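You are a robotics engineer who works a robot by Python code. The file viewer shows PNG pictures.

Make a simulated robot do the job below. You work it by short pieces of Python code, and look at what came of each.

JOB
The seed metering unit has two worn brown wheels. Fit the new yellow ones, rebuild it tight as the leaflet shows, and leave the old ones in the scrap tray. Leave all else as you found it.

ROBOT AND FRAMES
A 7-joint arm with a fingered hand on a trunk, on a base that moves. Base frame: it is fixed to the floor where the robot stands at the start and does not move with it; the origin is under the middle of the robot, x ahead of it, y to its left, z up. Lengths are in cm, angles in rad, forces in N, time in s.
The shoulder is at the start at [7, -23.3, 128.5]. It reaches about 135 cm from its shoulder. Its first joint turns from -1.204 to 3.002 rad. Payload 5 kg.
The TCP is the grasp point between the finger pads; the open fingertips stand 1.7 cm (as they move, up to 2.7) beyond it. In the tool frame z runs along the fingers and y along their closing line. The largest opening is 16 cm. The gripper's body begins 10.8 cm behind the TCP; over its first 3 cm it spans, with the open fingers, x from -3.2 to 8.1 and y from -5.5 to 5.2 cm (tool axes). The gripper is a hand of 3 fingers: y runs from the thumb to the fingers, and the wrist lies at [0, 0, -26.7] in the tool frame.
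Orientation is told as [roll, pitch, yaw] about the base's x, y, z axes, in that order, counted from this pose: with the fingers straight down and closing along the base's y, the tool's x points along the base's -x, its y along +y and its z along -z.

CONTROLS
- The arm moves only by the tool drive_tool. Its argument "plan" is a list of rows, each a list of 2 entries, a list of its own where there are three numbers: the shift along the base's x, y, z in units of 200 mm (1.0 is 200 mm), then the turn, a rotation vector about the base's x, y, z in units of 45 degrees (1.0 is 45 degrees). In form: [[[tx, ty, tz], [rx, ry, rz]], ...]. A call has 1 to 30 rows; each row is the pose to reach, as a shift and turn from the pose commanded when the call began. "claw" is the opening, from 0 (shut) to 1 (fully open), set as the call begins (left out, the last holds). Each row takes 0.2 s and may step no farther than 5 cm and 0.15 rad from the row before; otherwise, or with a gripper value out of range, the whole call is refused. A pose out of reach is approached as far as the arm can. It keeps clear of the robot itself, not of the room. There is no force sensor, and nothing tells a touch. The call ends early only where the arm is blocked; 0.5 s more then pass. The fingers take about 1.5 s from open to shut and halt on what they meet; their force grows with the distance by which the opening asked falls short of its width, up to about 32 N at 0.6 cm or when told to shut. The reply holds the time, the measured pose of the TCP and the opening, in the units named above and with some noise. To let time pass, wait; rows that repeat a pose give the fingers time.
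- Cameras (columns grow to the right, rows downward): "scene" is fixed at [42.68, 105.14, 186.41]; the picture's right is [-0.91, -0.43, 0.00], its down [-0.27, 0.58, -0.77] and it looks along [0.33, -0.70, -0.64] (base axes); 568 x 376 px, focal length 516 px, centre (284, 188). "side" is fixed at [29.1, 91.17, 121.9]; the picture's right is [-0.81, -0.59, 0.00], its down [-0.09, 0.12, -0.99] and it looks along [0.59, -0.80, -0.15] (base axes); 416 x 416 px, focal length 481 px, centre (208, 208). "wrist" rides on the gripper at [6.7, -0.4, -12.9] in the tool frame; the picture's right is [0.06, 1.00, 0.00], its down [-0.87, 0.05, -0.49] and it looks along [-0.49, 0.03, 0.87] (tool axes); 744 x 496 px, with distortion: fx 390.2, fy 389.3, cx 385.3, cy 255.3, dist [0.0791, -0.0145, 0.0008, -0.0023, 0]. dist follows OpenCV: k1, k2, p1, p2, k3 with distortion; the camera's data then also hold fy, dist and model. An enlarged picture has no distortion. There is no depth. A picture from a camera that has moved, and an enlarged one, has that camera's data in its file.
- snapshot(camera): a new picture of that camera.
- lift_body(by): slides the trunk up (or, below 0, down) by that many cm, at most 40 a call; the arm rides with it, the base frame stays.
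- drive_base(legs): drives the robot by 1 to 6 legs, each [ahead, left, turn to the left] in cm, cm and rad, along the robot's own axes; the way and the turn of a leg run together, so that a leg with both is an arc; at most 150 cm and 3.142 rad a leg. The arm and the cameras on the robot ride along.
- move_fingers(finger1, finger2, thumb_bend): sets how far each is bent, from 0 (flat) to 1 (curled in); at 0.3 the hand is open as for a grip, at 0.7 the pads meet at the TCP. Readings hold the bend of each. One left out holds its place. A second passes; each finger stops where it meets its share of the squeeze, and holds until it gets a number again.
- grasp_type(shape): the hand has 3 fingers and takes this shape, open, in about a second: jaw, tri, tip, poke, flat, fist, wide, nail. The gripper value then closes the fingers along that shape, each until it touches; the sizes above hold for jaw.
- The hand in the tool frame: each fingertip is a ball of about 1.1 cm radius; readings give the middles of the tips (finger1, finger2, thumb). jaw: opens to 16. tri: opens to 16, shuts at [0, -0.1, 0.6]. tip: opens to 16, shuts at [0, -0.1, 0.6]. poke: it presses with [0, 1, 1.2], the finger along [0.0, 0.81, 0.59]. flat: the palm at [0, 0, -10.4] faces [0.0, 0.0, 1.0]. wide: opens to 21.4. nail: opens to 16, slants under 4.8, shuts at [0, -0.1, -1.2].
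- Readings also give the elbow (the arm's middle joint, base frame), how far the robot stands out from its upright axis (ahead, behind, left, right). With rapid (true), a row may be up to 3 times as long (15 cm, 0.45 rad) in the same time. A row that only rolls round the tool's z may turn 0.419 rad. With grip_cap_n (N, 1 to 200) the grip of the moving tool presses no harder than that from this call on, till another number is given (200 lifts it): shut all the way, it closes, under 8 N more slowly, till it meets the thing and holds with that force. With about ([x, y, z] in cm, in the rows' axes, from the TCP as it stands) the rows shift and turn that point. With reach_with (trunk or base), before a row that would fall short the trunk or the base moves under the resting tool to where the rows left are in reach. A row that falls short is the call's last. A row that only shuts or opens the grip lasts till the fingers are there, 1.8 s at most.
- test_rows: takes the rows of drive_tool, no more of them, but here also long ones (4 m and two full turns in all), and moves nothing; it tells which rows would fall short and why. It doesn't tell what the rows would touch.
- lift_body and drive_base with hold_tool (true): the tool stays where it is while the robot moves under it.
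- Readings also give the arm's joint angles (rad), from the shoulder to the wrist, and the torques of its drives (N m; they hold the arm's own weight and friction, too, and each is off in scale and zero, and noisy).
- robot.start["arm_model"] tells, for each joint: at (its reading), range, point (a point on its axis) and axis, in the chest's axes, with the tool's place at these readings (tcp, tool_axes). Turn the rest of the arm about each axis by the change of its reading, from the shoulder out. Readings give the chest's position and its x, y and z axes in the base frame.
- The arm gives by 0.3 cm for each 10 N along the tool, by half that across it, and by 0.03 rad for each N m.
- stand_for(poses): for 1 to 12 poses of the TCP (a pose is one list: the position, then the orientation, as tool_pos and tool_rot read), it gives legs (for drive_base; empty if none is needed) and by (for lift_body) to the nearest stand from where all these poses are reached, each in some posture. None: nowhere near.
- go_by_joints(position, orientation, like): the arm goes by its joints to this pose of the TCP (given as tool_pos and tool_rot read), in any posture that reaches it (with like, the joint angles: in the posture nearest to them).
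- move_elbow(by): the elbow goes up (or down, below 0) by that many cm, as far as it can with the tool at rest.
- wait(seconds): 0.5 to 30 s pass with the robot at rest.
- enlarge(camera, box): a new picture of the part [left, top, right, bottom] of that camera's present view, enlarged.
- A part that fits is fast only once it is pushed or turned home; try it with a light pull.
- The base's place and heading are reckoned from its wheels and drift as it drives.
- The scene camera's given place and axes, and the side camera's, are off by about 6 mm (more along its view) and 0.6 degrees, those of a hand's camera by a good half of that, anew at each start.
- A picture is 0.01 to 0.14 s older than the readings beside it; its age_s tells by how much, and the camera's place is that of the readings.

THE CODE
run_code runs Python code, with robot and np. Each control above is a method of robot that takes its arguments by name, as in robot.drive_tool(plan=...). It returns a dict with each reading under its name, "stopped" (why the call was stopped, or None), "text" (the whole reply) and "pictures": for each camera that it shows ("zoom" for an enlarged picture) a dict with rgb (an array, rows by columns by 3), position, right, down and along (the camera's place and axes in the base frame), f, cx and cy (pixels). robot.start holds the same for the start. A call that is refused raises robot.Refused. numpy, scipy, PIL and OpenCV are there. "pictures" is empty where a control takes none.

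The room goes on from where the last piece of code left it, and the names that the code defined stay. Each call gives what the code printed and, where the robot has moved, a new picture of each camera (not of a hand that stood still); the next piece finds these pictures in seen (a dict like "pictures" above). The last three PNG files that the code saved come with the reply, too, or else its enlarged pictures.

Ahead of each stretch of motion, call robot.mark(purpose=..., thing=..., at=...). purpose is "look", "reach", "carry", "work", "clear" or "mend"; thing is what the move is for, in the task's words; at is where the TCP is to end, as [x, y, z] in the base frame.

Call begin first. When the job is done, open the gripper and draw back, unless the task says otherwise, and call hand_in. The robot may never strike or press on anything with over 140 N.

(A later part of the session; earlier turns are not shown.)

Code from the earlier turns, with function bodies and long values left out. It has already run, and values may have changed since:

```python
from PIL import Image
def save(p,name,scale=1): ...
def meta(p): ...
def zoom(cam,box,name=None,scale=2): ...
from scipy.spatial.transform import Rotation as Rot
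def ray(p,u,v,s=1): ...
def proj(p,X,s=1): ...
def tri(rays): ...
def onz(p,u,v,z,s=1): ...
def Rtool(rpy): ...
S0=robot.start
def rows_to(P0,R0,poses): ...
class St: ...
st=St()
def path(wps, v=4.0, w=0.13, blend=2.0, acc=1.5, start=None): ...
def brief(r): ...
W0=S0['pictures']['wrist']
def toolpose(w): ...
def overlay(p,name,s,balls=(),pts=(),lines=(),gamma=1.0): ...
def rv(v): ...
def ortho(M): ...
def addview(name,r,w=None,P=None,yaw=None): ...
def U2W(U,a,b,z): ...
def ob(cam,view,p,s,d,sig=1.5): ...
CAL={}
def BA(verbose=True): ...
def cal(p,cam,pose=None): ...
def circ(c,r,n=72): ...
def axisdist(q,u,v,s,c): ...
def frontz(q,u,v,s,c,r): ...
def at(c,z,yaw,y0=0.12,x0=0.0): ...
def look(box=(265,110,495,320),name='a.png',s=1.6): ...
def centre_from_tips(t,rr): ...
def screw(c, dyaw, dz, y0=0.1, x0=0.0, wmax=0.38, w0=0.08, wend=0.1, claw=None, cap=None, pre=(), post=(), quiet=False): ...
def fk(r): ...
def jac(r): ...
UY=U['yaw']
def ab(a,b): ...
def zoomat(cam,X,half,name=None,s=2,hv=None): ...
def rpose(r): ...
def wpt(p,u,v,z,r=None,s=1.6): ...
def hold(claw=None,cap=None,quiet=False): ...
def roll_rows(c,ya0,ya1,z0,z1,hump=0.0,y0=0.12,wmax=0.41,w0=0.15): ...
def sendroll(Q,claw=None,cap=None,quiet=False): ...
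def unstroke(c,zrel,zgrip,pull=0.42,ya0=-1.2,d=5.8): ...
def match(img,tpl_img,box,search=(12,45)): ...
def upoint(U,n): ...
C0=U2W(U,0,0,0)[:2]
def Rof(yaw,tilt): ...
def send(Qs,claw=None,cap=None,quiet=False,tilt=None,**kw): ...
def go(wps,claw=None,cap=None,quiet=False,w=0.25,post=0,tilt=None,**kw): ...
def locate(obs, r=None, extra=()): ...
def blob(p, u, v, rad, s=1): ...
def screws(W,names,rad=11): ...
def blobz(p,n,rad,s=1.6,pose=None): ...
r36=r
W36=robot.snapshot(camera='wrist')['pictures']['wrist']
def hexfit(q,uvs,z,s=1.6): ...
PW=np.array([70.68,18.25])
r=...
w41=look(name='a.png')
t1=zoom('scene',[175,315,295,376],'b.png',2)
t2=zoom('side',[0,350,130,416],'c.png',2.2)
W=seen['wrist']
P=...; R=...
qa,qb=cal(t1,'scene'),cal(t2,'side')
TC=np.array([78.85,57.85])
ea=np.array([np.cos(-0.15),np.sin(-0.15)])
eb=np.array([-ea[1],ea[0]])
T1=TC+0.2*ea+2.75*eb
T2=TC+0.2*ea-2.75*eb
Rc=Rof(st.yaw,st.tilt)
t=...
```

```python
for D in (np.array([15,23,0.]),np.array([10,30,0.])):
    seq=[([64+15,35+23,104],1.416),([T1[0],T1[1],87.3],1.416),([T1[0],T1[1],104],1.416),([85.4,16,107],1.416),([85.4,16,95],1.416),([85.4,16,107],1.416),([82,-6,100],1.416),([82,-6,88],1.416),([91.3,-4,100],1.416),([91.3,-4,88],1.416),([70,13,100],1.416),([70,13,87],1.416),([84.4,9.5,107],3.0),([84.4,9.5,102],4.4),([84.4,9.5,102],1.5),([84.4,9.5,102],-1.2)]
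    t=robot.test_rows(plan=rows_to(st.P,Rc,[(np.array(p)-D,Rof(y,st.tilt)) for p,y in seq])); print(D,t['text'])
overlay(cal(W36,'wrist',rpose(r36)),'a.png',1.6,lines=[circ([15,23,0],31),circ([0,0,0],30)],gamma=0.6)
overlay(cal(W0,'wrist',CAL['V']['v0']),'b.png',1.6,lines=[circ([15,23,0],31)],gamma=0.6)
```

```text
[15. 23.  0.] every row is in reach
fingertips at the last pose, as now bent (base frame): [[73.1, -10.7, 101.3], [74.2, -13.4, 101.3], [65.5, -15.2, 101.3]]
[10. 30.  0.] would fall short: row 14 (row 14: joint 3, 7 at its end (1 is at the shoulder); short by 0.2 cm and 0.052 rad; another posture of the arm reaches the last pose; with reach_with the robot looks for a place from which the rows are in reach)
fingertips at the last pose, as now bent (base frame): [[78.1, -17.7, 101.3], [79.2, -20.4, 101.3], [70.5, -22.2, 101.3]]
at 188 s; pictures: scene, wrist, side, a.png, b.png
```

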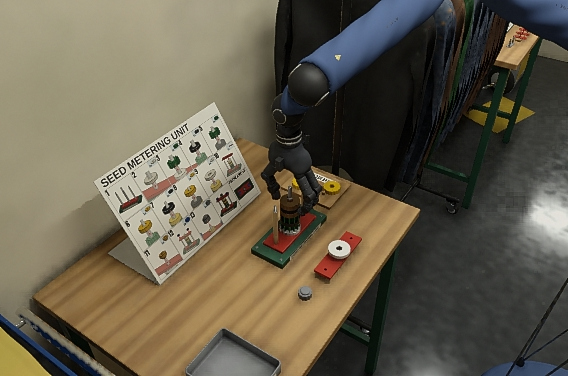

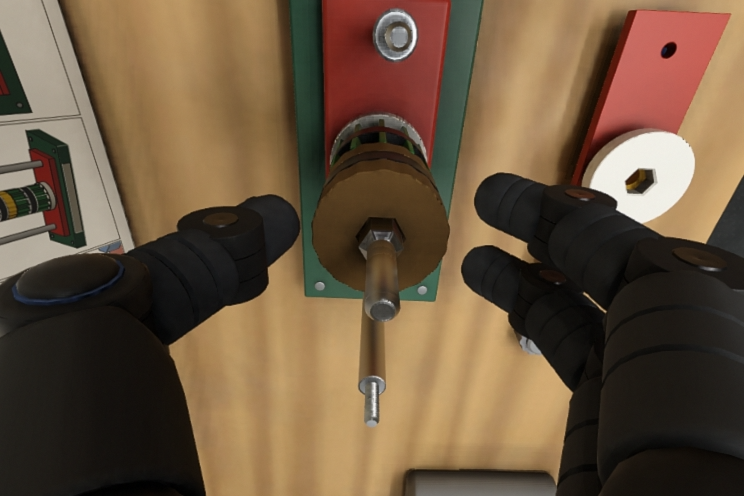

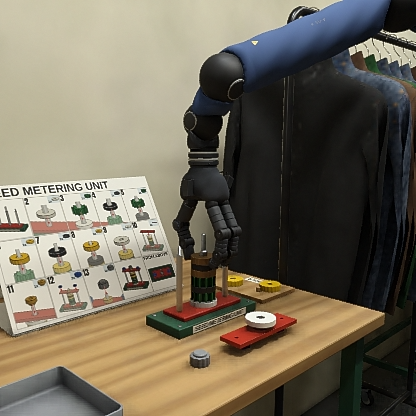

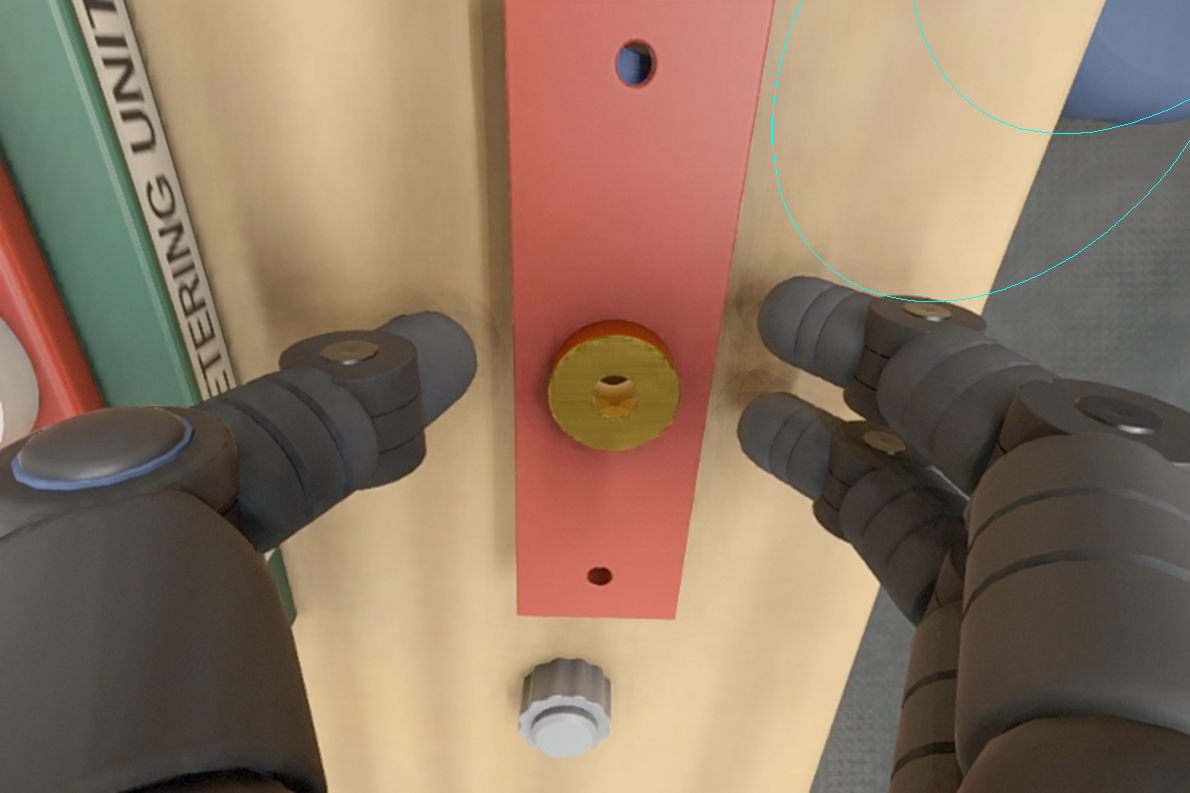

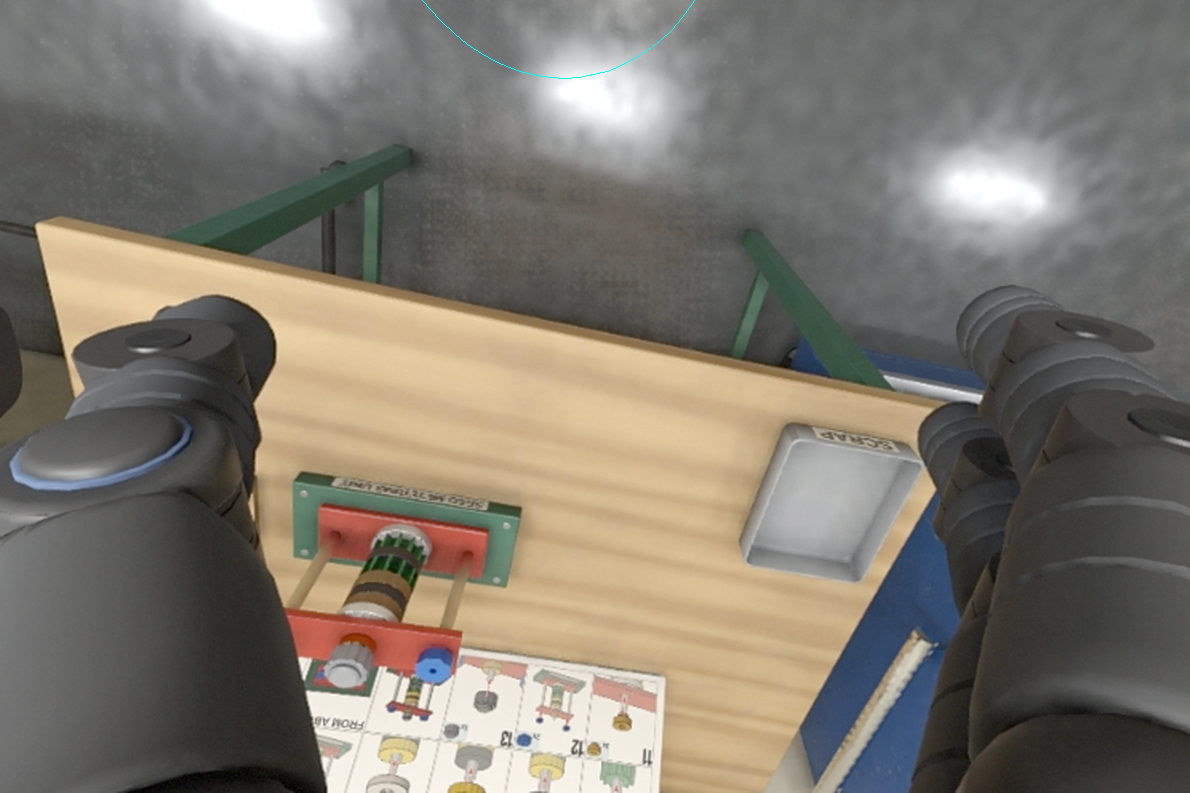

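```python
r=send([np.array(at(C0,98.22,1.416,0.0))],quiet=True)
r=hold(claw=0.0,cap=12); print(centre_from_tips(r['fingertips'],3.6))
robot.mark(purpose='carry',thing='upper brown wheel',at=[float(T1[0]),float(T1[1]),87.3])
r=go([(st.P[0],st.P[1],100.2,1.416)],v=0.7)
w42=look(name='b.png'); s42=zoomat('side',np.r_[C0,99],40,'c.png',2.2)
```

```text
t 190.1 stop None | cmd [85.44  15.958 98.22 ] 1.416 | pos [85.58, 15.88, 98.17] [0.016, 0.0, 1.414] w 4.45
  tips [[1.56, 3.19, 0.66], [-1.5, 3.33, 0.55], [-0.03, -3.35, 0.53]] bend [0.59, 0.59, 0.59]
  q [2.012, -0.084, -2.238, 1.299, -0.99, 0.616, -0.003] tq [40.31, 6.71, 6.64, -6.94, -0.12, -0.5, 0.14]
[-0.113  0.133  3.484]
t 191.3 stop None | cmd [ 85.44   15.958 100.2  ] 1.416 | pos [85.57, 15.9, 100.06] [0.016, 0.0, 1.414] w 4.34
  tips [[1.56, 3.19, 0.66], [-1.5, 3.33, 0.55], [-0.04, -3.36, 0.46]] bend [0.59, 0.59, 0.59]
  q [2.032, -0.082, -2.231, 1.293, -1.005, 0.637, -0.012] tq [40.55, 7.75, 6.72, -7.04, 0.08, -0.29, 0.1]
at 191 s; pictures: scene, wrist, side, b.png, c.png
```

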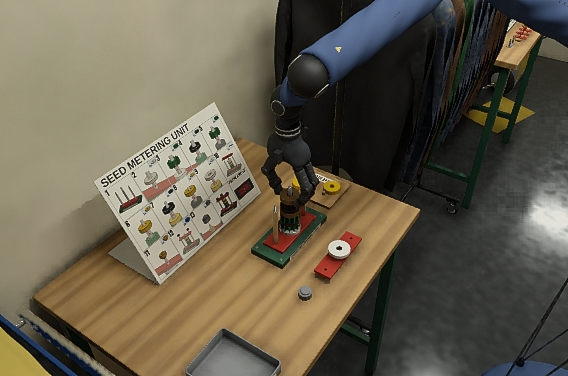

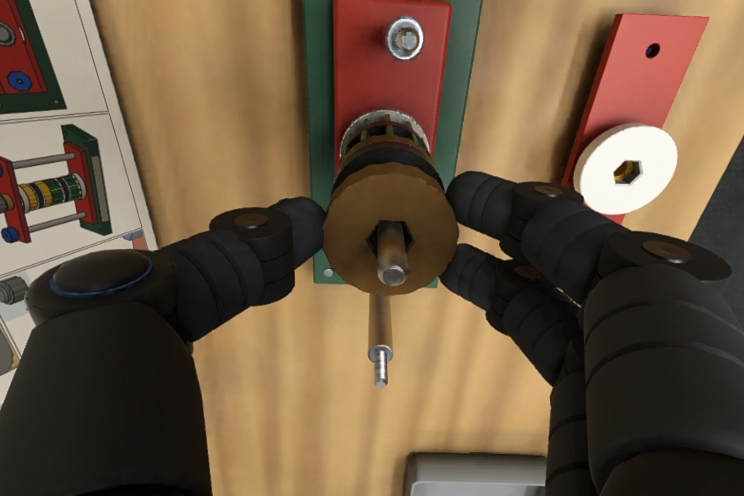

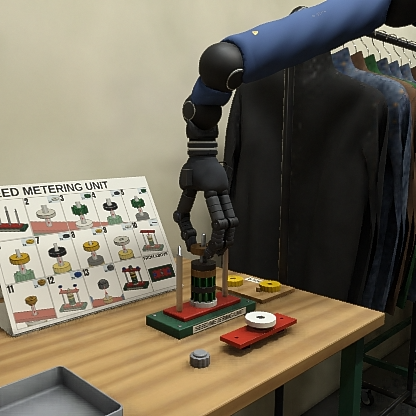

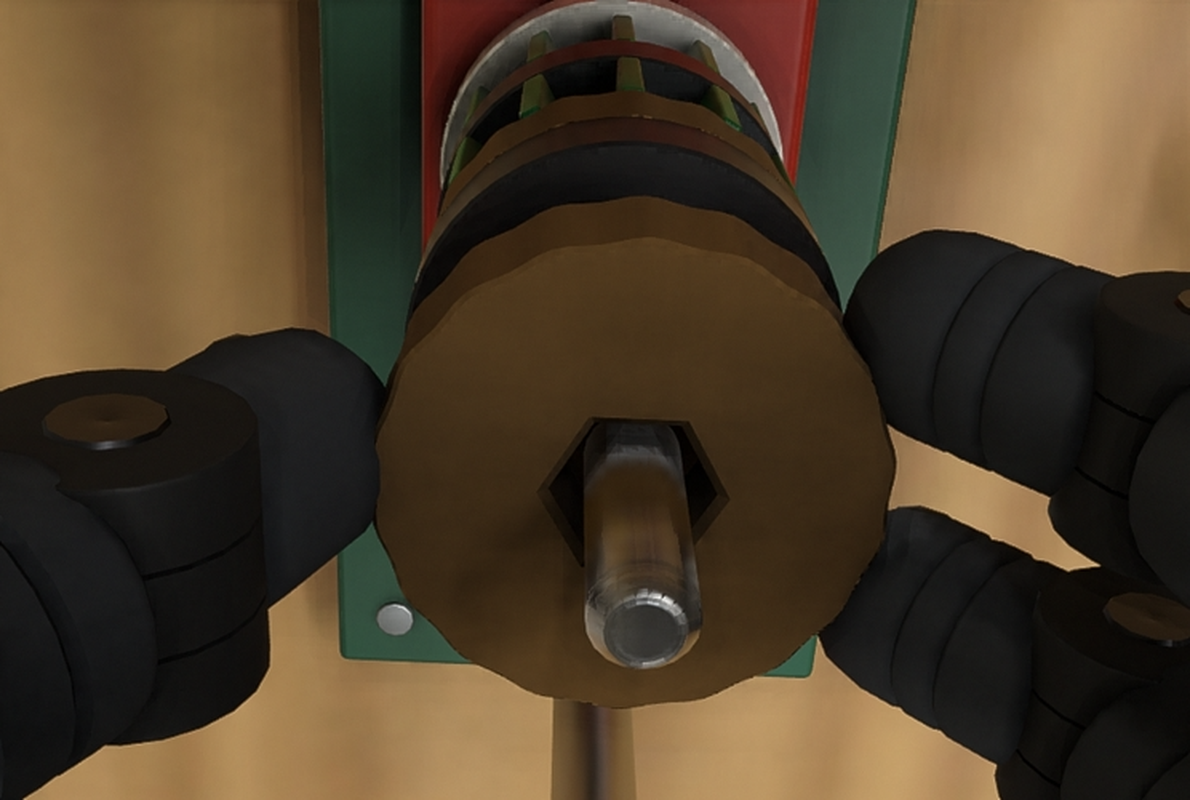

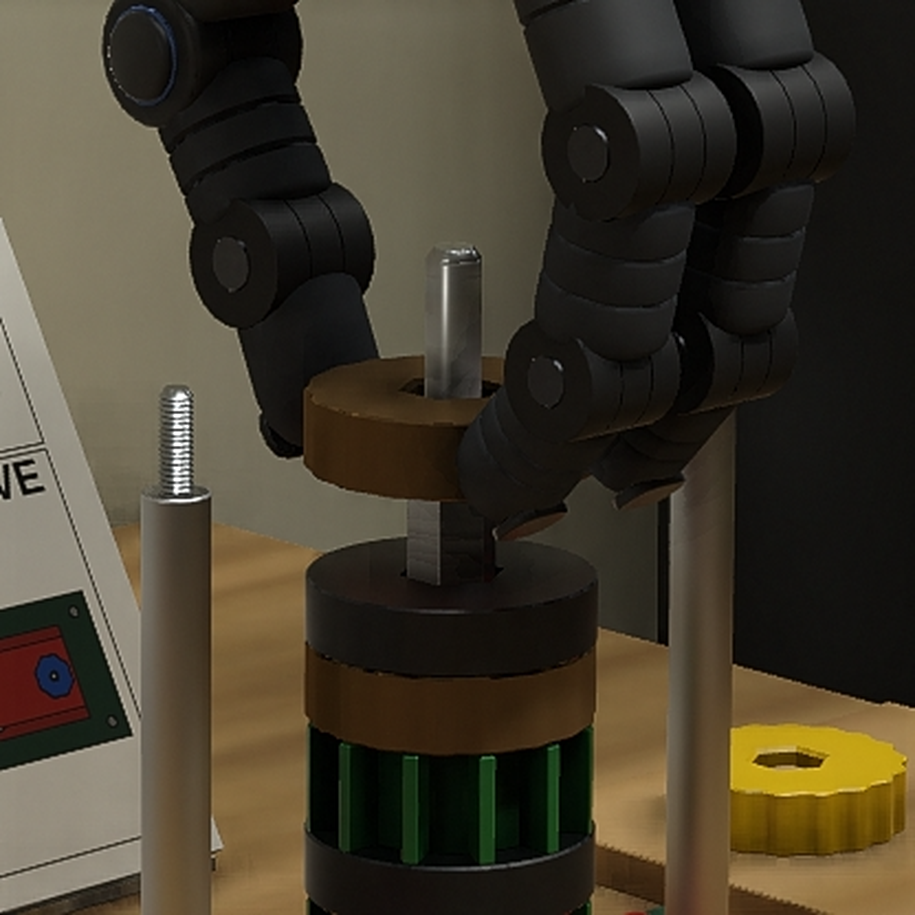

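```python
r=go([(st.P[0],st.P[1],108,1.416),(T1[0]-15,T1[1]-23,104,1.416)],v=[1.8,4],blend=3)
Pb=np.array(r['tool_pos']); xb=r['robot x, y, heading']
r=robot.drive_base(legs=[[15,23,0]]); print(r['text']); st.last=r
xa=r['robot x, y, heading']; st.P=st.P+np.array([xa[0]-xb[0],xa[1]-xb[1],0]); print(st.P)
```

```text
t 195.0 stop None | cmd [ 64.459  37.539 104.   ] 1.416 | pos [64.67, 37.51, 104.05] [0.016, 0.0, 1.414] w 4.34
  tips [[1.56, 3.19, 0.66], [-1.5, 3.33, 0.55], [-0.04, -3.36, 0.46]] bend [0.59, 0.59, 0.59]
  q [2.093, -0.304, -1.958, 1.415, -1.087, 0.585, 0.351] tq [33.18, 16.12, 8.08, -5.92, 0.09, -0.47, 0.08]
time: 197.3
tool_pos: [79.25, 60.65, 103.86]
tool_rot: [0.017, 0.002, 1.421]
width: 4.34
shape: jaw
bend: [0.59, 0.59, 0.59]
fingertips: [[1.56, 3.19, 0.66], [-1.5, 3.33, 0.55], [-0.04, -3.36, 0.46]]
joint angles: [2.091, -0.305, -1.96, 1.414, -1.087, 0.586, 0.349]
joint torques: [34.12, 17.77, 9.45, -5.66, -0.18, -0.45, 0.18]
elbow: [68.02, 19.9, 153.48]
trunk travel left (down, up): [-67.4, 26.6]
robot x, y, heading: [14.64, 22.73, 0.01]
stands out: [73.4, 28.0, 42.3, 31.9]
chest position: [15.39, 22.66, 128.31]
chest axes: [[1.0, 0.0069, -0.0048], [-0.007, 1.0, -0.0008], [0.0048, 0.0008, 1.0]]
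[ 79.239  60.319 104.   ]
at 197 s; pictures: scene, wrist, side
```

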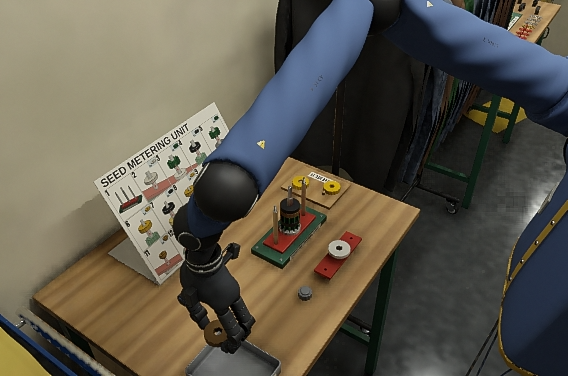

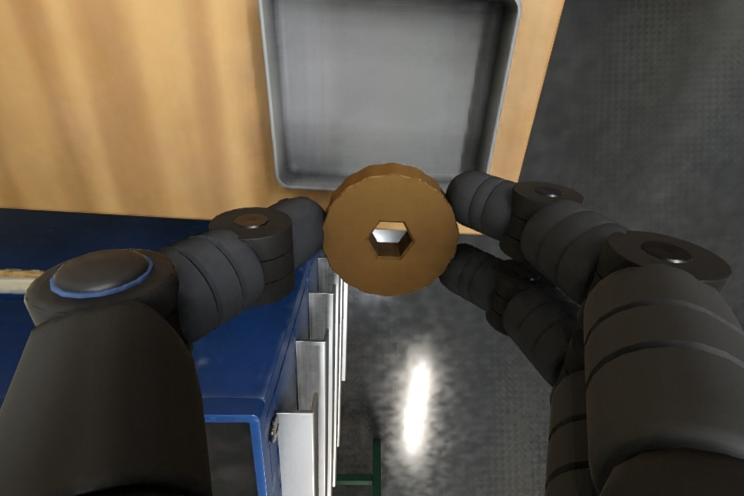

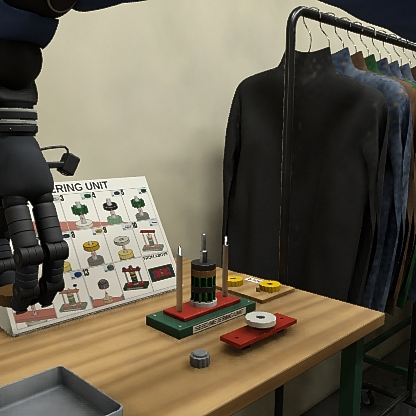

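```python
W=seen['wrist']; pose=rpose(st.last); q=cal(W,'wrist',pose)
st.P=np.array([79.25,60.6,104.0]); st.yaw=1.416+0.008
def rect(c,ha,hb,z): return np.array([np.r_[c+sa*ha*ea+sb*hb*eb,z] for sa,sb in[(1,1),(1,-1),(-1,-1),(-1,1),(1,1)]])
def dense(L,n=20): return np.concatenate([np.linspace(L[i],L[i+1],n) for i in range(len(L)-1)])
overlay(q,'a.png',1.6,lines=[dense(rect(TC,7.85,6.2,88.6)),circ(np.r_[T1,85.5],2.6),circ(np.r_[T2,85.5],2.6)])
for u,v in [(261,30),(276,170),(300,188),(520,20),(490,168)]:
    X=onz(q,u,v,88.6)[:2]-TC; print(round(X@ea,2),round(X@eb,2))
sc=zoomat('scene',np.r_[st.P[:2],103.5],36,None,hv=24)
Xw=pose[0]+pose[1]@np.array([-0.05,0.05,0.0]); overlay(cal(sc,'scene'),'b.png',2,lines=[circ(Xw,2.6)],pts=[Xw],gamma=0.7)
```

```text
7.74 -3.3
7.58 5.38
5.92 6.65
-8.05 -4.87
-8.12 4.28
at 197 s; pictures: a.png, b.png
```

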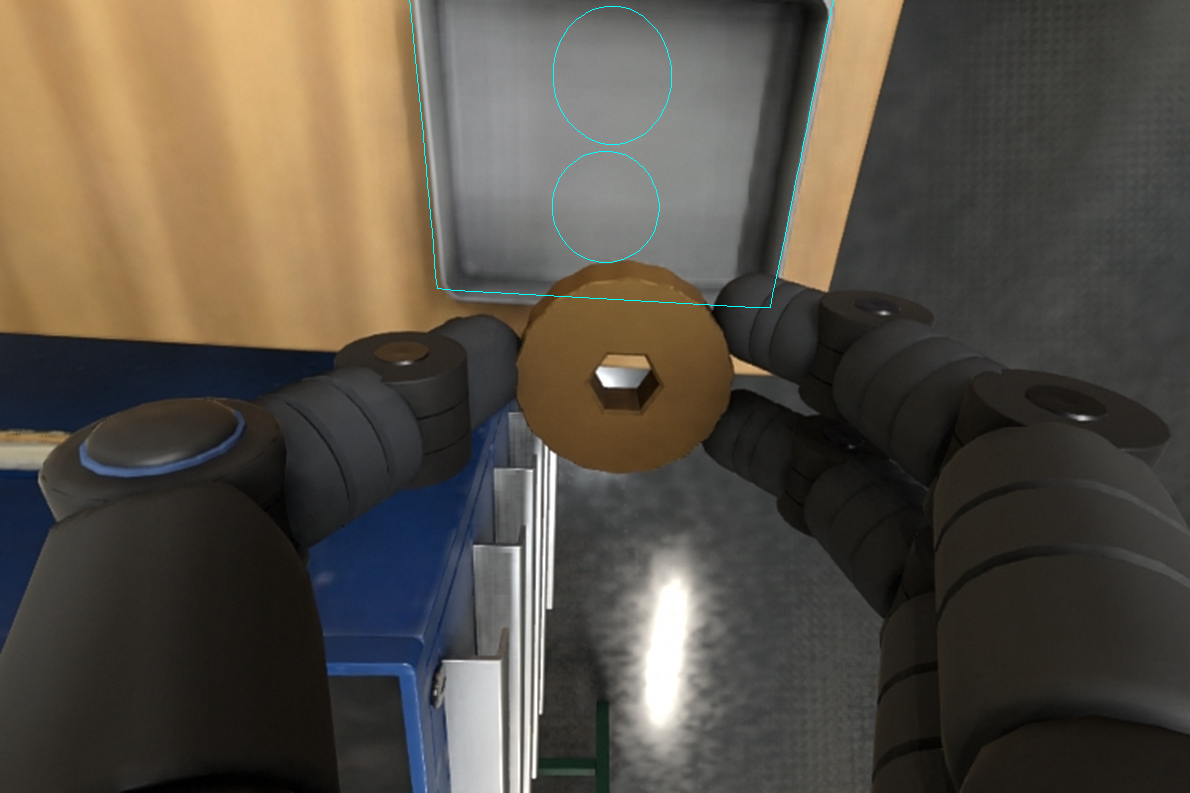

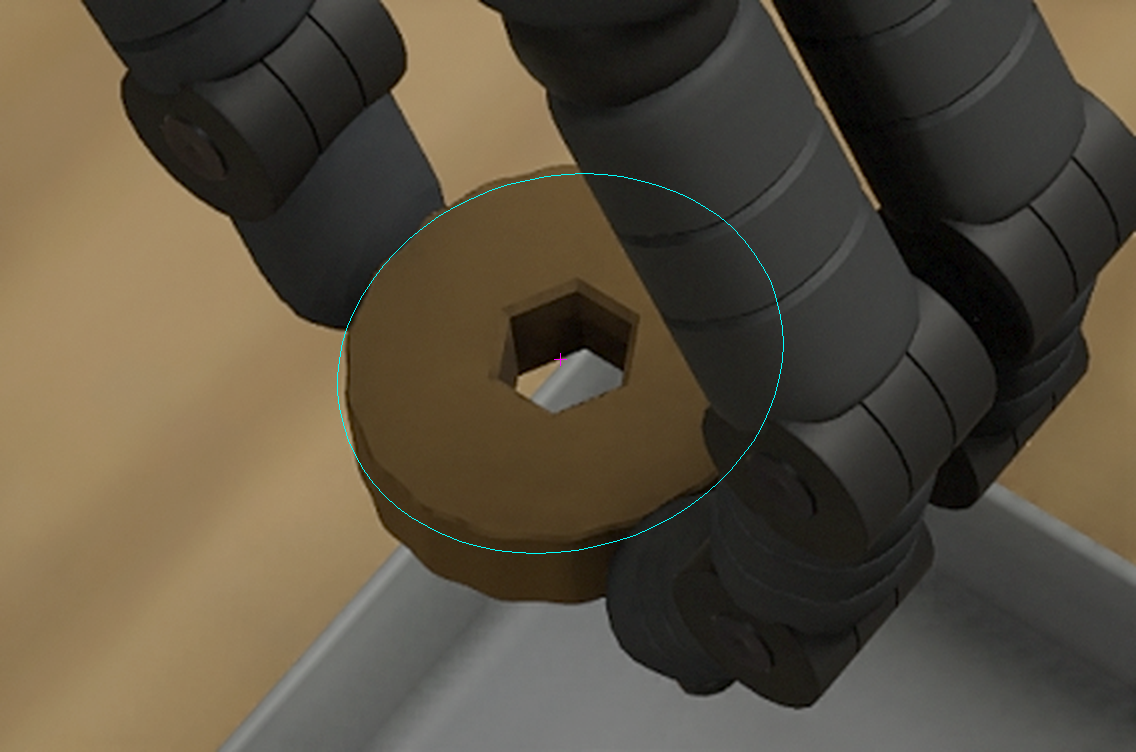

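```python
T1=TC+0.05*ea+2.95*eb; T2=TC+0.05*ea-2.7*eb
Rc=Rof(st.yaw,st.tilt); t=robot.test_rows(plan=rows_to(st.P,Rc,[([T1[0],T1[1],87.4],Rc)])); print(t['text'])
assert 'every row' in t['text']
r=go([at(T1,92,1.42,0.05),at(T1,87.42,1.42,0.05)],v=[4,1.4],blend=2)
w43=look((225,60,545,330),'a.png')
robot.mark(purpose='clear',thing='upper brown wheel',at=[float(T1[0]),float(T1[1]),93])
r=hold(claw=0.355); w44=look((225,60,545,330),'b.png')
```

```text
every row is in reach
fingertips at the last pose, as now bent (base frame): [[76.0, 59.7, 86.9], [76.3, 62.6, 86.9], [82.6, 60.2, 86.9]]
t 199.3 stop None | cmd [79.39  60.752 87.42 ] 1.42 | pos [79.32, 60.6, 87.4] [0.017, 0.002, 1.421] w 4.34
  tips [[1.56, 3.19, 0.66], [-1.5, 3.33, 0.55], [-0.04, -3.36, 0.46]] bend [0.59, 0.59, 0.59]
  q [1.857, -0.342, -2.046, 1.375, -1.049, 0.382, 0.339] tq [35.54, 9.35, 9.33, -3.73, -0.14, -0.34, 0.14]
t 200.5 stop None | cmd [79.39  60.752 87.42 ] 1.42 | pos [79.34, 60.57, 87.42] [0.017, 0.002, 1.421] w 5.5
  tips [[1.47, 3.88, 0.71], [-1.57, 3.83, 0.59], [-0.03, -3.98, 0.49]] bend [0.56, 0.56, 0.56]
  q [1.857, -0.342, -2.044, 1.375, -1.049, 0.382, 0.339] tq [34.47, 9.28, 9.41, -3.69, -0.06, -0.23, 0.23]
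at 201 s; pictures: scene, wrist, side, a.png, b.png
```

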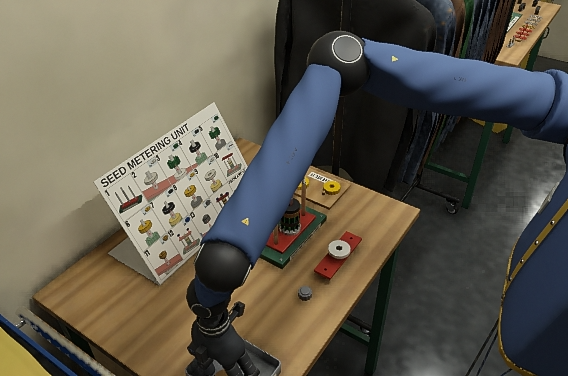

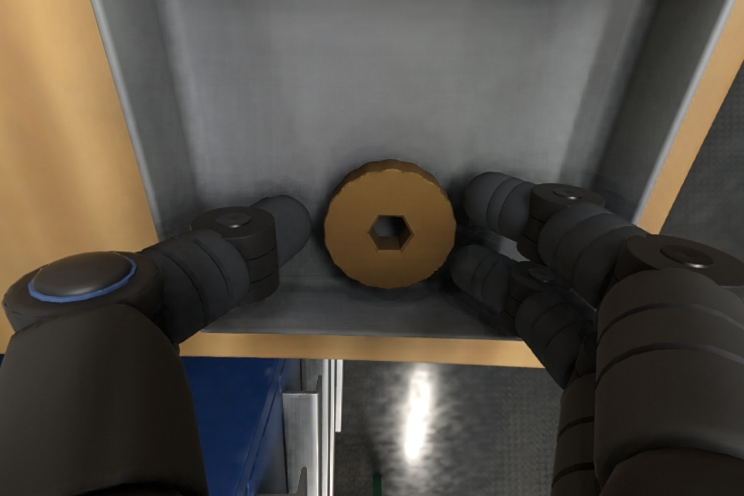

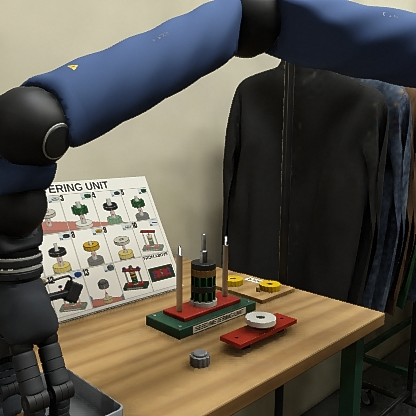

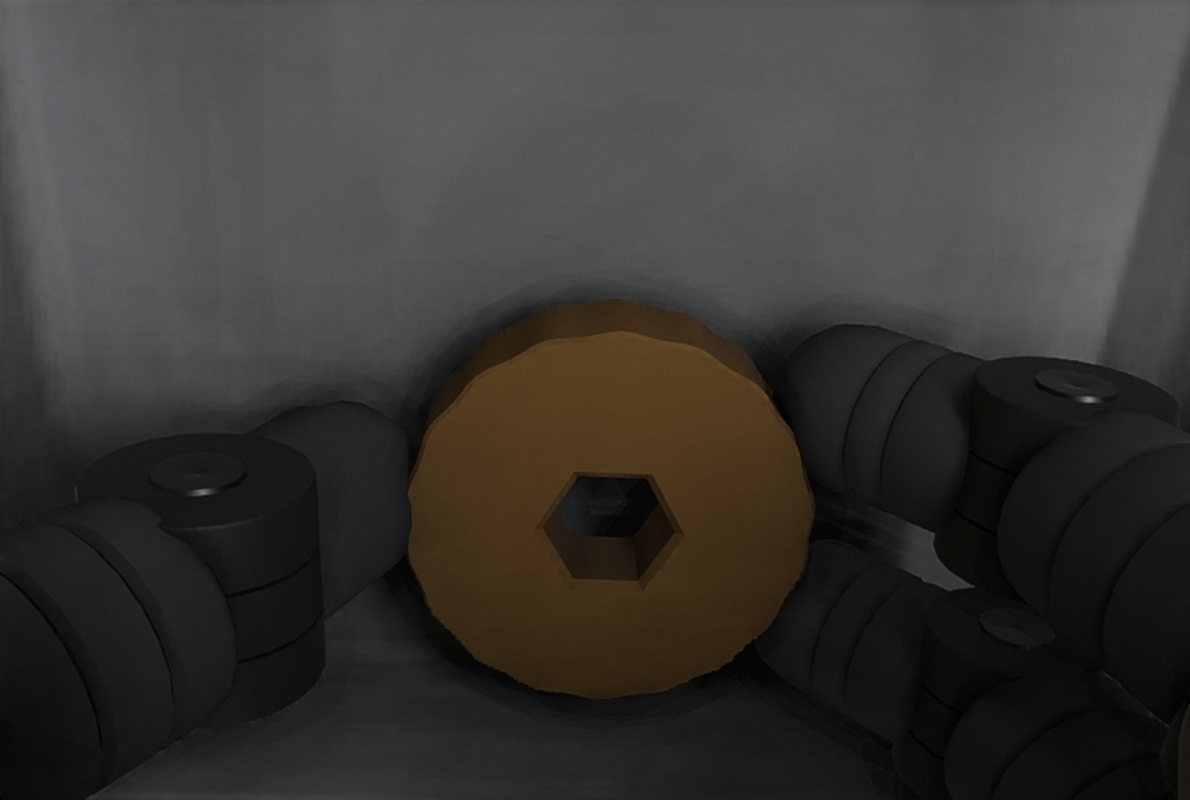

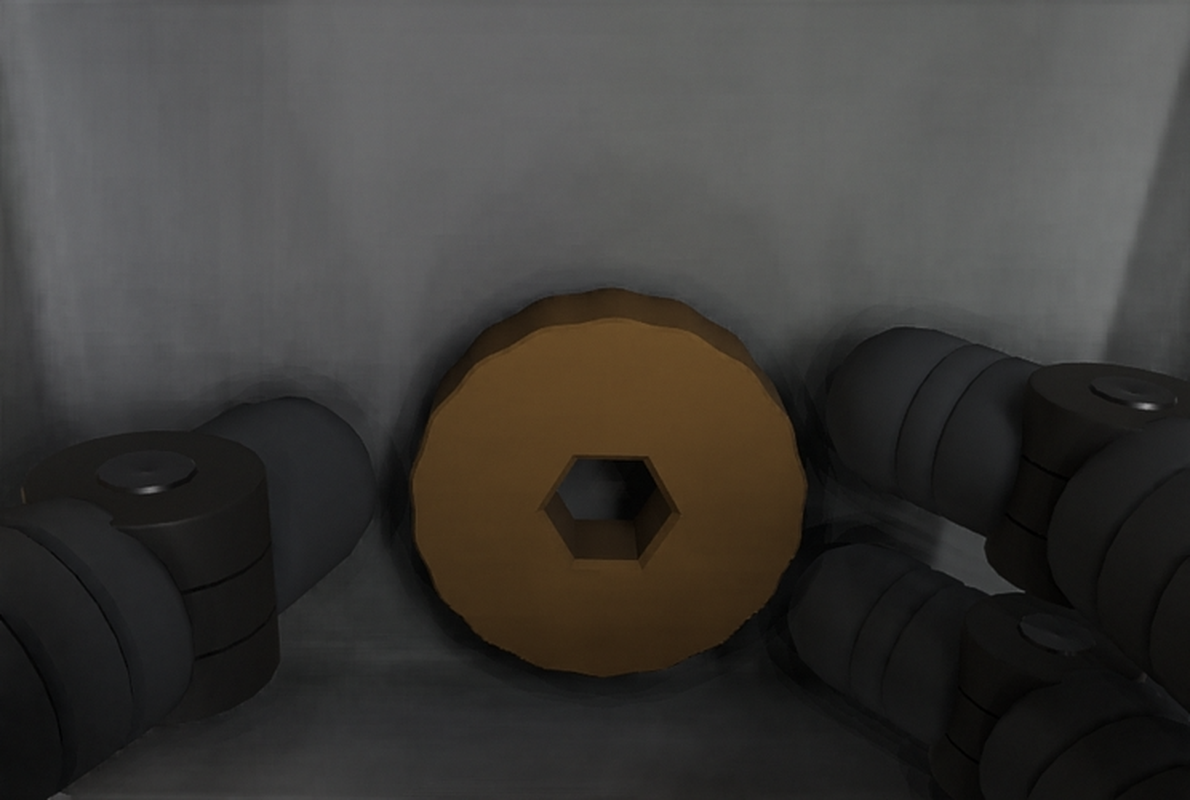

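```python
SC=cal(S0['pictures']['scene'],'scene'); SD=cal(S0['pictures']['side'],'side')
def toab(X):
    d=np.array(X[:2])-C0; return np.array([d@[np.cos(UY),np.sin(UY)],d@[-np.sin(UY),np.cos(UY)]])
(o1,d1),(o2,d2)=ray(SC,339,160),ray(SD,285,250)
tt=np.linalg.solve(np.c_[d1[:2],-d2[:2]],o2[:2]-o1[:2]); pole=o1+tt[0]*d1; print('pole',pole,toab(pole))
Y1=CAL['F']['y1']; Y2=CAL['F']['y2']; print(toab(Y1),toab(Y2))
robot.mark(purpose='reach',thing='black spacer',at=[float(C0[0]),float(C0[1]),96.9])
r=go([(st.P[0],st.P[1],99,1.42),at(ab(-1,12),108,1.418),at(C0,107.5,1.416),at(C0,104,1.416)],v=[3,4.4,3.5,2],blend=[5,5,2],claw=None)
w45=look(name='a.png')
```

```text
pole [ 84.53  -18.168  88.   ] [  4.369 -33.858]
[ -0.002 -22.053] [  8.895 -18.808]
t 205.2 stop None | cmd [ 85.558  15.94  104.   ] 1.416 | pos [85.56, 15.83, 103.82] [0.018, 0.0, 1.415] w 5.55
  tips [[1.47, 3.88, 0.71], [-1.57, 3.83, 0.59], [-0.03, -3.98, 0.49]] bend [0.56, 0.56, 0.56]
  q [2.142, 0.417, -2.108, 1.929, -1.126, 0.401, 0.049] tq [34.5, -5.75, 10.01, -3.69, -0.17, -0.44, 0.13]
at 205 s; pictures: scene, wrist, side, a.png
```

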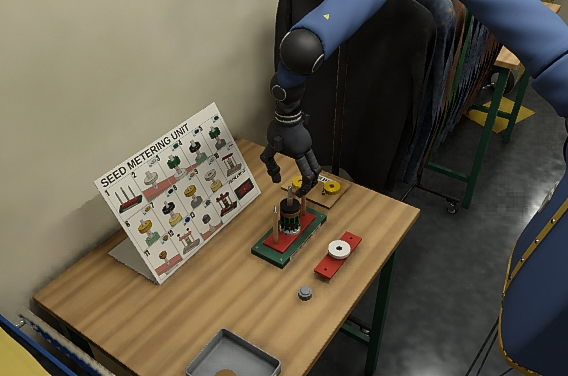

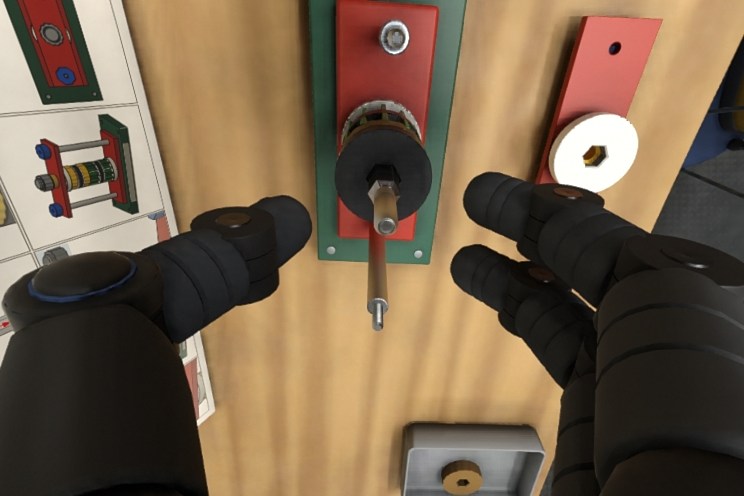

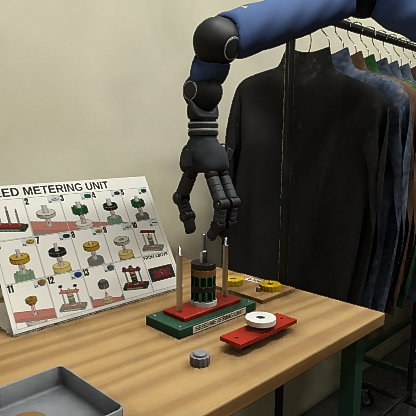

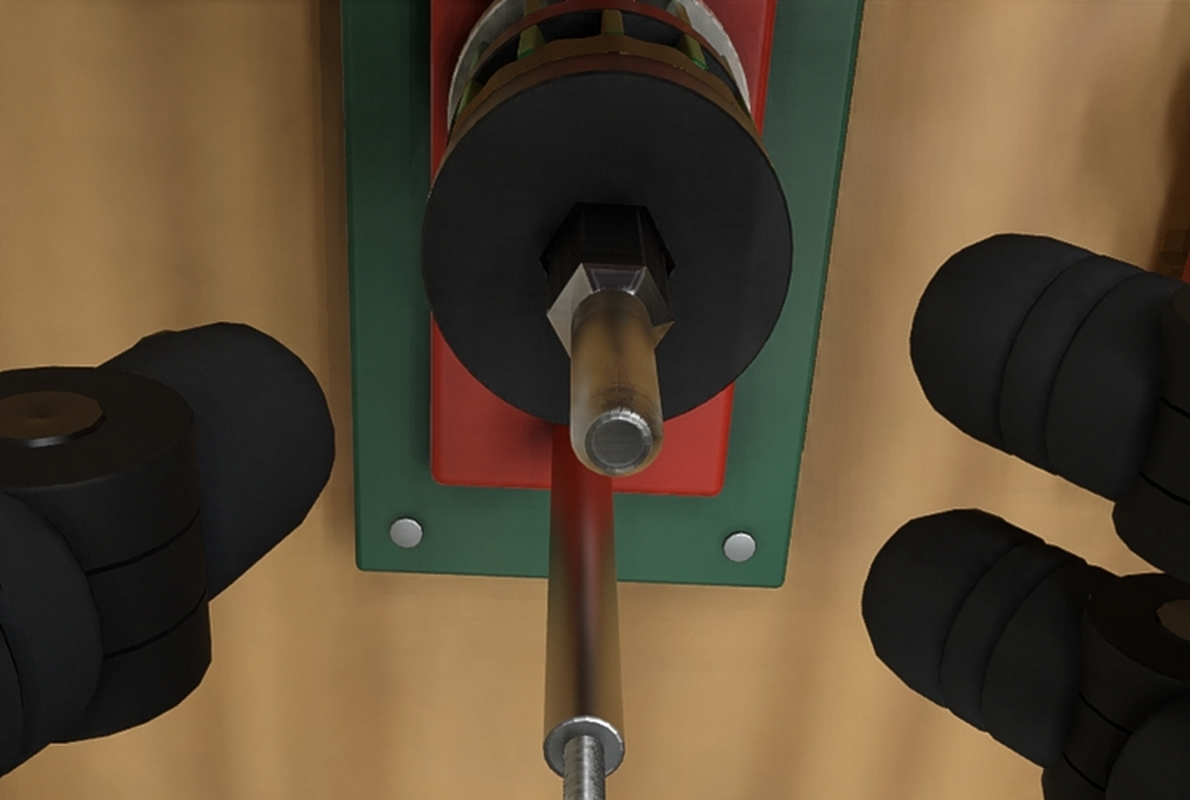

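```python
W=seen['wrist']
P,R=locate([(w45,1.6,'shaft',618,444,2),(w45,1.6,'s++',405,533,2),(w45,1.6,'s-+',739,547,2),(W,1,'stud-',395,38,1),(W,1,'stud+',378.3,326,1)])
print(Rot.from_matrix(R@np.diag([-1,1,-1.])).as_euler('xyz'))
st.P=P.copy()
r=go([at(C0,96.92,1.416,0.03)],v=2.2,claw=0.4)
w46=look(name='a.png'); W=robot.snapshot(camera='wrist')['pictures']['wrist']
def auto(W,extra=()):
    return locate(list(extra)+screws(W,['s++','s-+'],9))
s46=zoomat('side',np.r_[C0,97],40,'c.png',2.2)
```

```text
located [ 85.417  15.883 103.855] sd [0.017 0.026 0.056] res [-0.6 -1.2  0.5 -0.2  0.   0.2  1.6  0.8 -1.   1.6]
[ 0.019 -0.001  1.414]
t 206.6 stop None | cmd [85.469 15.954 96.92 ] 1.416 | pos [85.77, 15.98, 97.02] [0.02, 0.0, 1.415] w 6.28
  tips [[1.47, 4.2, 0.63], [-1.48, 4.2, 0.54], [-0.05, -4.45, 0.49]] bend [0.54, 0.54, 0.54]
  q [2.056, 0.405, -2.143, 1.92, -1.08, 0.311, 0.054] tq [35.6, -4.8, 11.14, -2.79, 0.0, -0.41, 0.2]
at 207 s; pictures: scene, wrist, side, a.png, c.png
```

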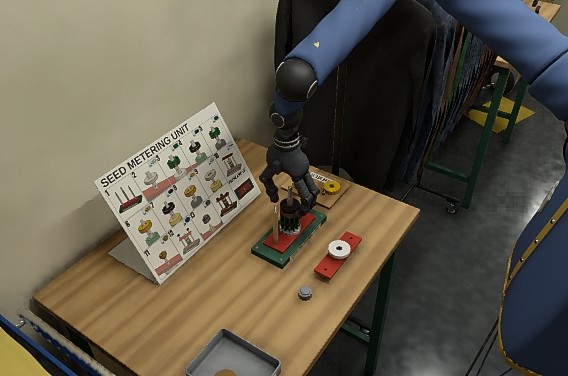

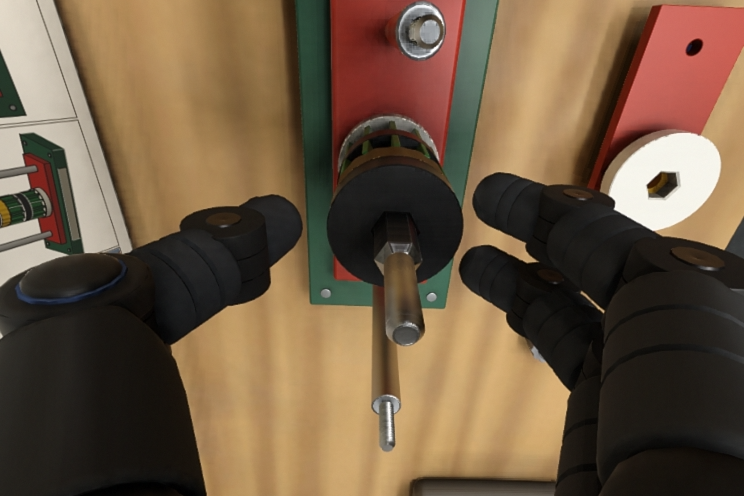

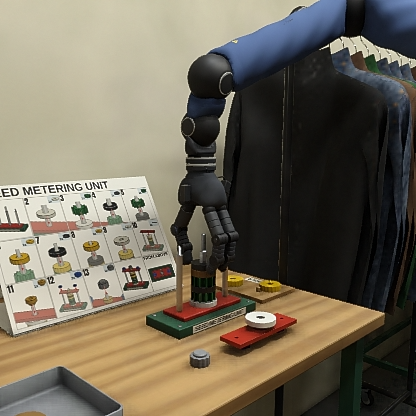

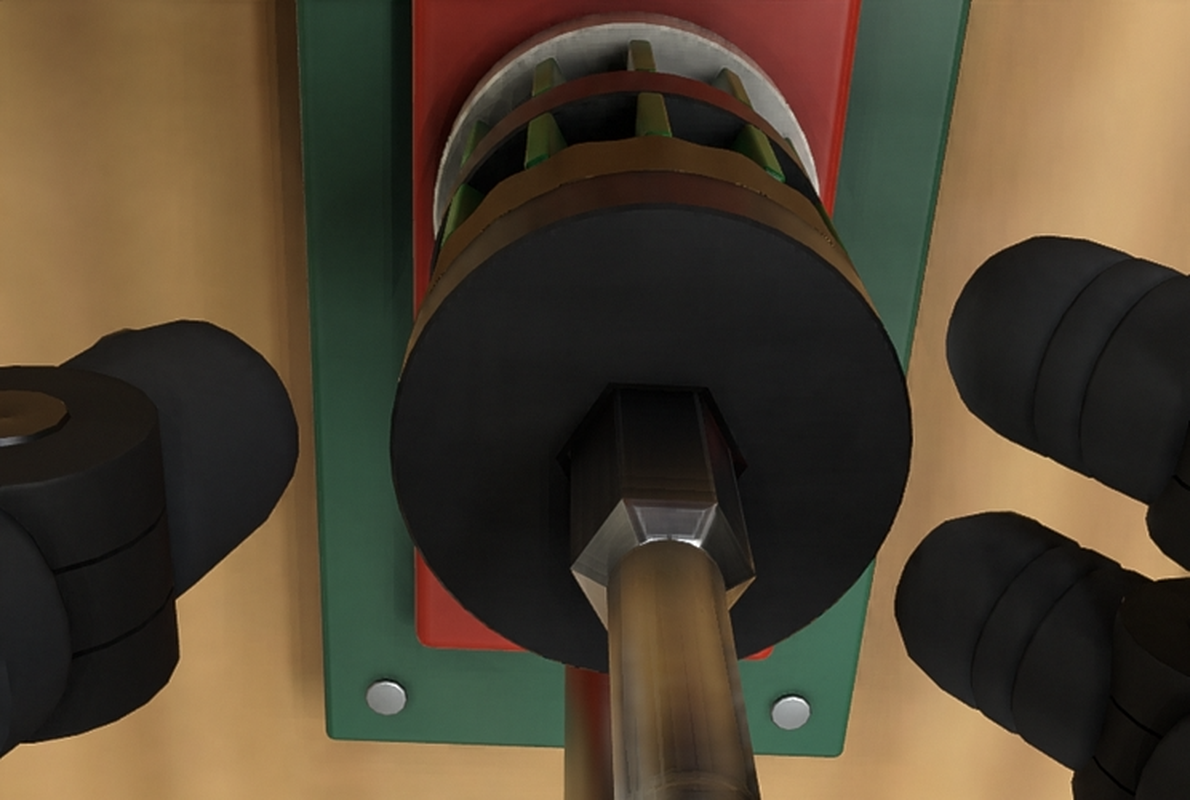

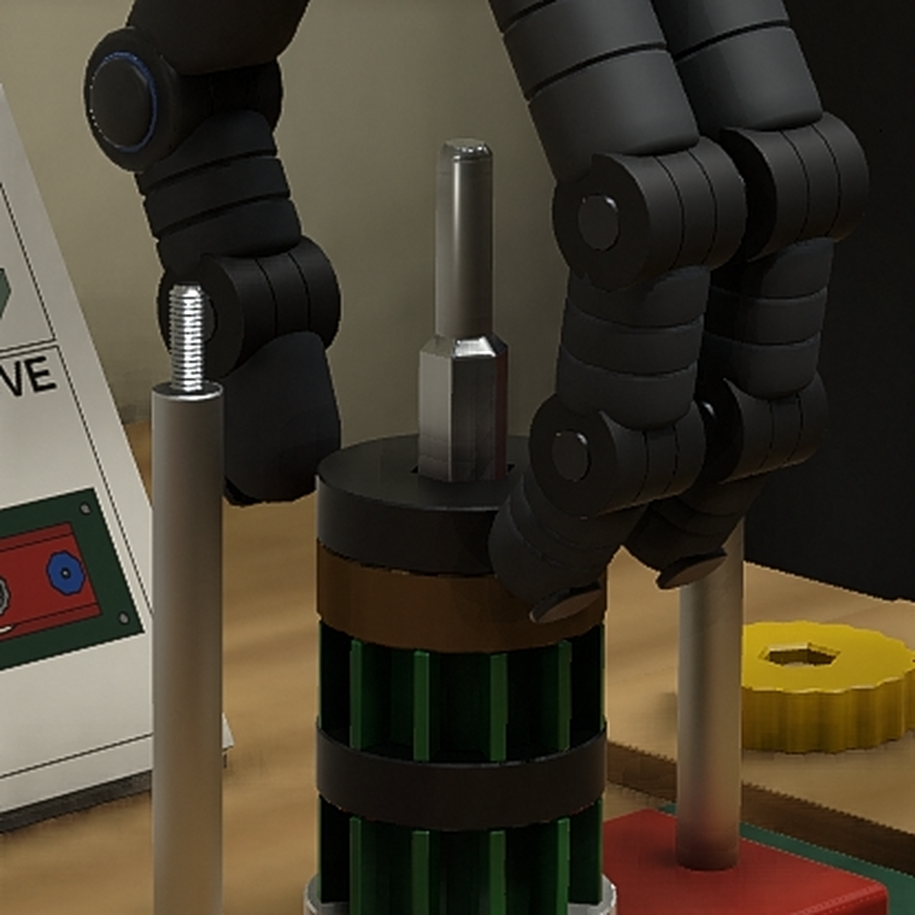

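```python
def side_by_side(a,b,name,s=1.5,gamma=0.55):
    im=np.concatenate([a,b],1); im=(255*(im/255.)**gamma).astype(np.uint8)
    I=Image.fromarray(im); I.resize((int(I.width*s),int(I.height*s)),Image.LANCZOS).save(name)
side_by_side(S0['pictures']['side']['rgb'][:330,190:],seen['side']['rgb'][:330,190:],'a.png',3)
side_by_side(S0['pictures']['scene']['rgb'][:230,250:520],seen['scene']['rgb'][:230,250:520],'b.png',2.8)
for L in st.log:
    r_=L['r']; print(r_['time'],r_['elbow'],L['P'].round(0),round(L['yaw'],1)) if r_['elbow'][1]<-14 else None
print(st.last['elbow'])
```

```text
2.5 [51.38, -19.05, 163.0] [ 71.  20. 119.] -0.2
6.2 [59.15, -18.3, 149.45] [ 85.  16. 103.] -1.2
7.5 [58.91, -18.11, 149.39] [ 85.  16. 103.] -1.2
9.9 [55.45, -14.05, 155.5] [ 85.  16. 103.] 1.4
78.9 [61.87, -16.47, 137.74] [72. 23. 87.] 1.4
79.4 [62.04, -16.25, 137.41] [72. 23. 87.] 1.4
80.6 [62.04, -16.25, 137.41] [72. 23. 87.] 1.4
84.5 [59.38, -24.57, 149.47] [ 84.  10. 102.] -1.2
86.1 [59.28, -24.91, 149.23] [ 84.   9. 102.] -1.2
90.2 [52.0, -14.49, 160.95] [ 84.  10. 102.] 4.5
90.6 [52.09, -14.5, 161.09] [ 84.  10. 102.] 4.5
92.4 [52.06, -14.32, 161.01] [ 84.  10. 102.] 4.5
96.2 [60.48, -25.92, 146.59] [ 84.  10. 102.] -1.2
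97.6 [60.47, -25.91, 146.34] [ 84.  10. 102.] -1.2
101.8 [52.28, -14.97, 161.26] [ 84.  10. 102.] 4.5
102.1 [52.28, -14.97, 161.26] [ 84.  10. 102.] 4.5
103.4 [52.28, -14.97, 161.26] [ 84.  10. 102.] 4.5
107.1 [60.35, -26.06, 146.18] [ 84.  10. 102.] -1.2
108.5 [60.35, -26.06, 146.18] [ 84.  10. 102.] -1.2
112.6 [52.14, -14.63, 161.07] [ 84.  10. 102.] 4.5
112.9 [52.14, -14.63, 161.07] [ 84.  10. 102.] 4.5
114.2 [52.14, -14.63, 161.07] [ 84.  10. 102.] 4.5
118.0 [60.38, -25.7, 146.69] [ 84.  10. 102.] -1.2
119.7 [60.22, -25.9, 146.23] [ 84.  10. 102.] -1.2
123.8 [52.07, -14.53, 160.99] [ 84.  10. 103.] 4.5
124.1 [52.07, -14.53, 160.99] [ 84.  10. 102.] 4.5
125.4 [51.9, -14.52, 161.3] [ 84.  10. 102.] 4.5
129.2 [60.47, -26.21, 146.19] [ 84.  10. 102.] -1.2
130.4 [60.47, -26.21, 146.19] [ 84.  10. 102.] -1.2
134.6 [52.0, -14.94, 161.11] [ 84.  10. 103.] 4.5
138.7 [61.89, -25.37, 140.05] [70. 13. 87.] 1.4
139.8 [61.94, -25.54, 140.03] [70. 13. 87.] 1.4
142.8 [59.29, -18.0, 148.93] [ 86.  16. 102.] 1.4
143.3 [59.41, -17.39, 148.97] [ 86.  16. 102.] 1.4
148.4 [58.94, -18.17, 148.7] [ 86.  16. 102.] 1.4
149.8 [58.88, -17.87, 149.62] [ 86.  16. 103.] 1.4
152.2 [58.85, -17.66, 149.53] [ 86.  16. 103.] 1.4
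154.4 [60.06, -20.14, 146.67] [ 85.  16. 102.] -0.2
155.1 [60.5, -20.54, 146.47] [ 85.  16. 102.] -0.2
156.4 [60.58, -20.83, 146.38] [ 85.  16. 102.] -0.2
157.3 [59.92, -20.73, 146.83] [ 85.  16. 103.] -0.2
158.9 [59.92, -20.73, 146.83] [ 85.  16. 103.] -0.2
159.9 [59.94, -19.56, 147.76] [ 85.  16. 102.] -0.2
161.8 [60.04, -19.61, 147.51] [ 85.  16. 102.] -0.2
163.3 [59.35, -19.73, 148.3] [ 85.  16. 102.] -0.2
166.1 [57.85, -15.68, 151.8] [ 85.  16. 101.] 1.4
167.6 [57.69, -15.42, 151.64] [ 85.  16. 101.] 1.4
168.7 [57.52, -15.67, 152.16] [ 85.  16. 101.] 1.4
172.5 [59.98, -17.66, 146.46] [71. 18. 88.] 1.4
173.1 [60.35, -17.25, 146.38] [71. 18. 88.] 1.4
174.3 [60.12, -17.45, 146.23] [71. 18. 88.] 1.4
177.6 [58.54, -16.04, 151.01] [85. 16. 99.] 1.4
178.9 [58.05, -15.99, 150.38] [85. 16. 99.] 1.4
180.1 [57.8, -15.83, 151.29] [ 85.  16. 101.] 1.4
183.3 [59.75, -17.71, 147.27] [71. 18. 90.] 1.4
183.7 [59.66, -17.71, 147.15] [71. 18. 90.] 1.4
184.9 [59.66, -17.71, 147.15] [71. 18. 90.] 1.4
188.1 [57.89, -15.86, 150.54] [85. 16. 98.] 1.4
188.8 [57.89, -15.86, 150.54] [85. 16. 98.] 1.4
190.1 [57.89, -15.86, 150.54] [85. 16. 98.] 1.4
191.3 [57.79, -15.56, 151.01] [ 85.  16. 100.] 1.4
205.2 [67.35, -20.41, 155.12] [ 86.  16. 104.] 1.4
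206.6 [69.64, -19.56, 151.18] [85. 16. 97.] 1.4
[69.64, -19.56, 151.18]
at 207 s; pictures: a.png, b.png
```

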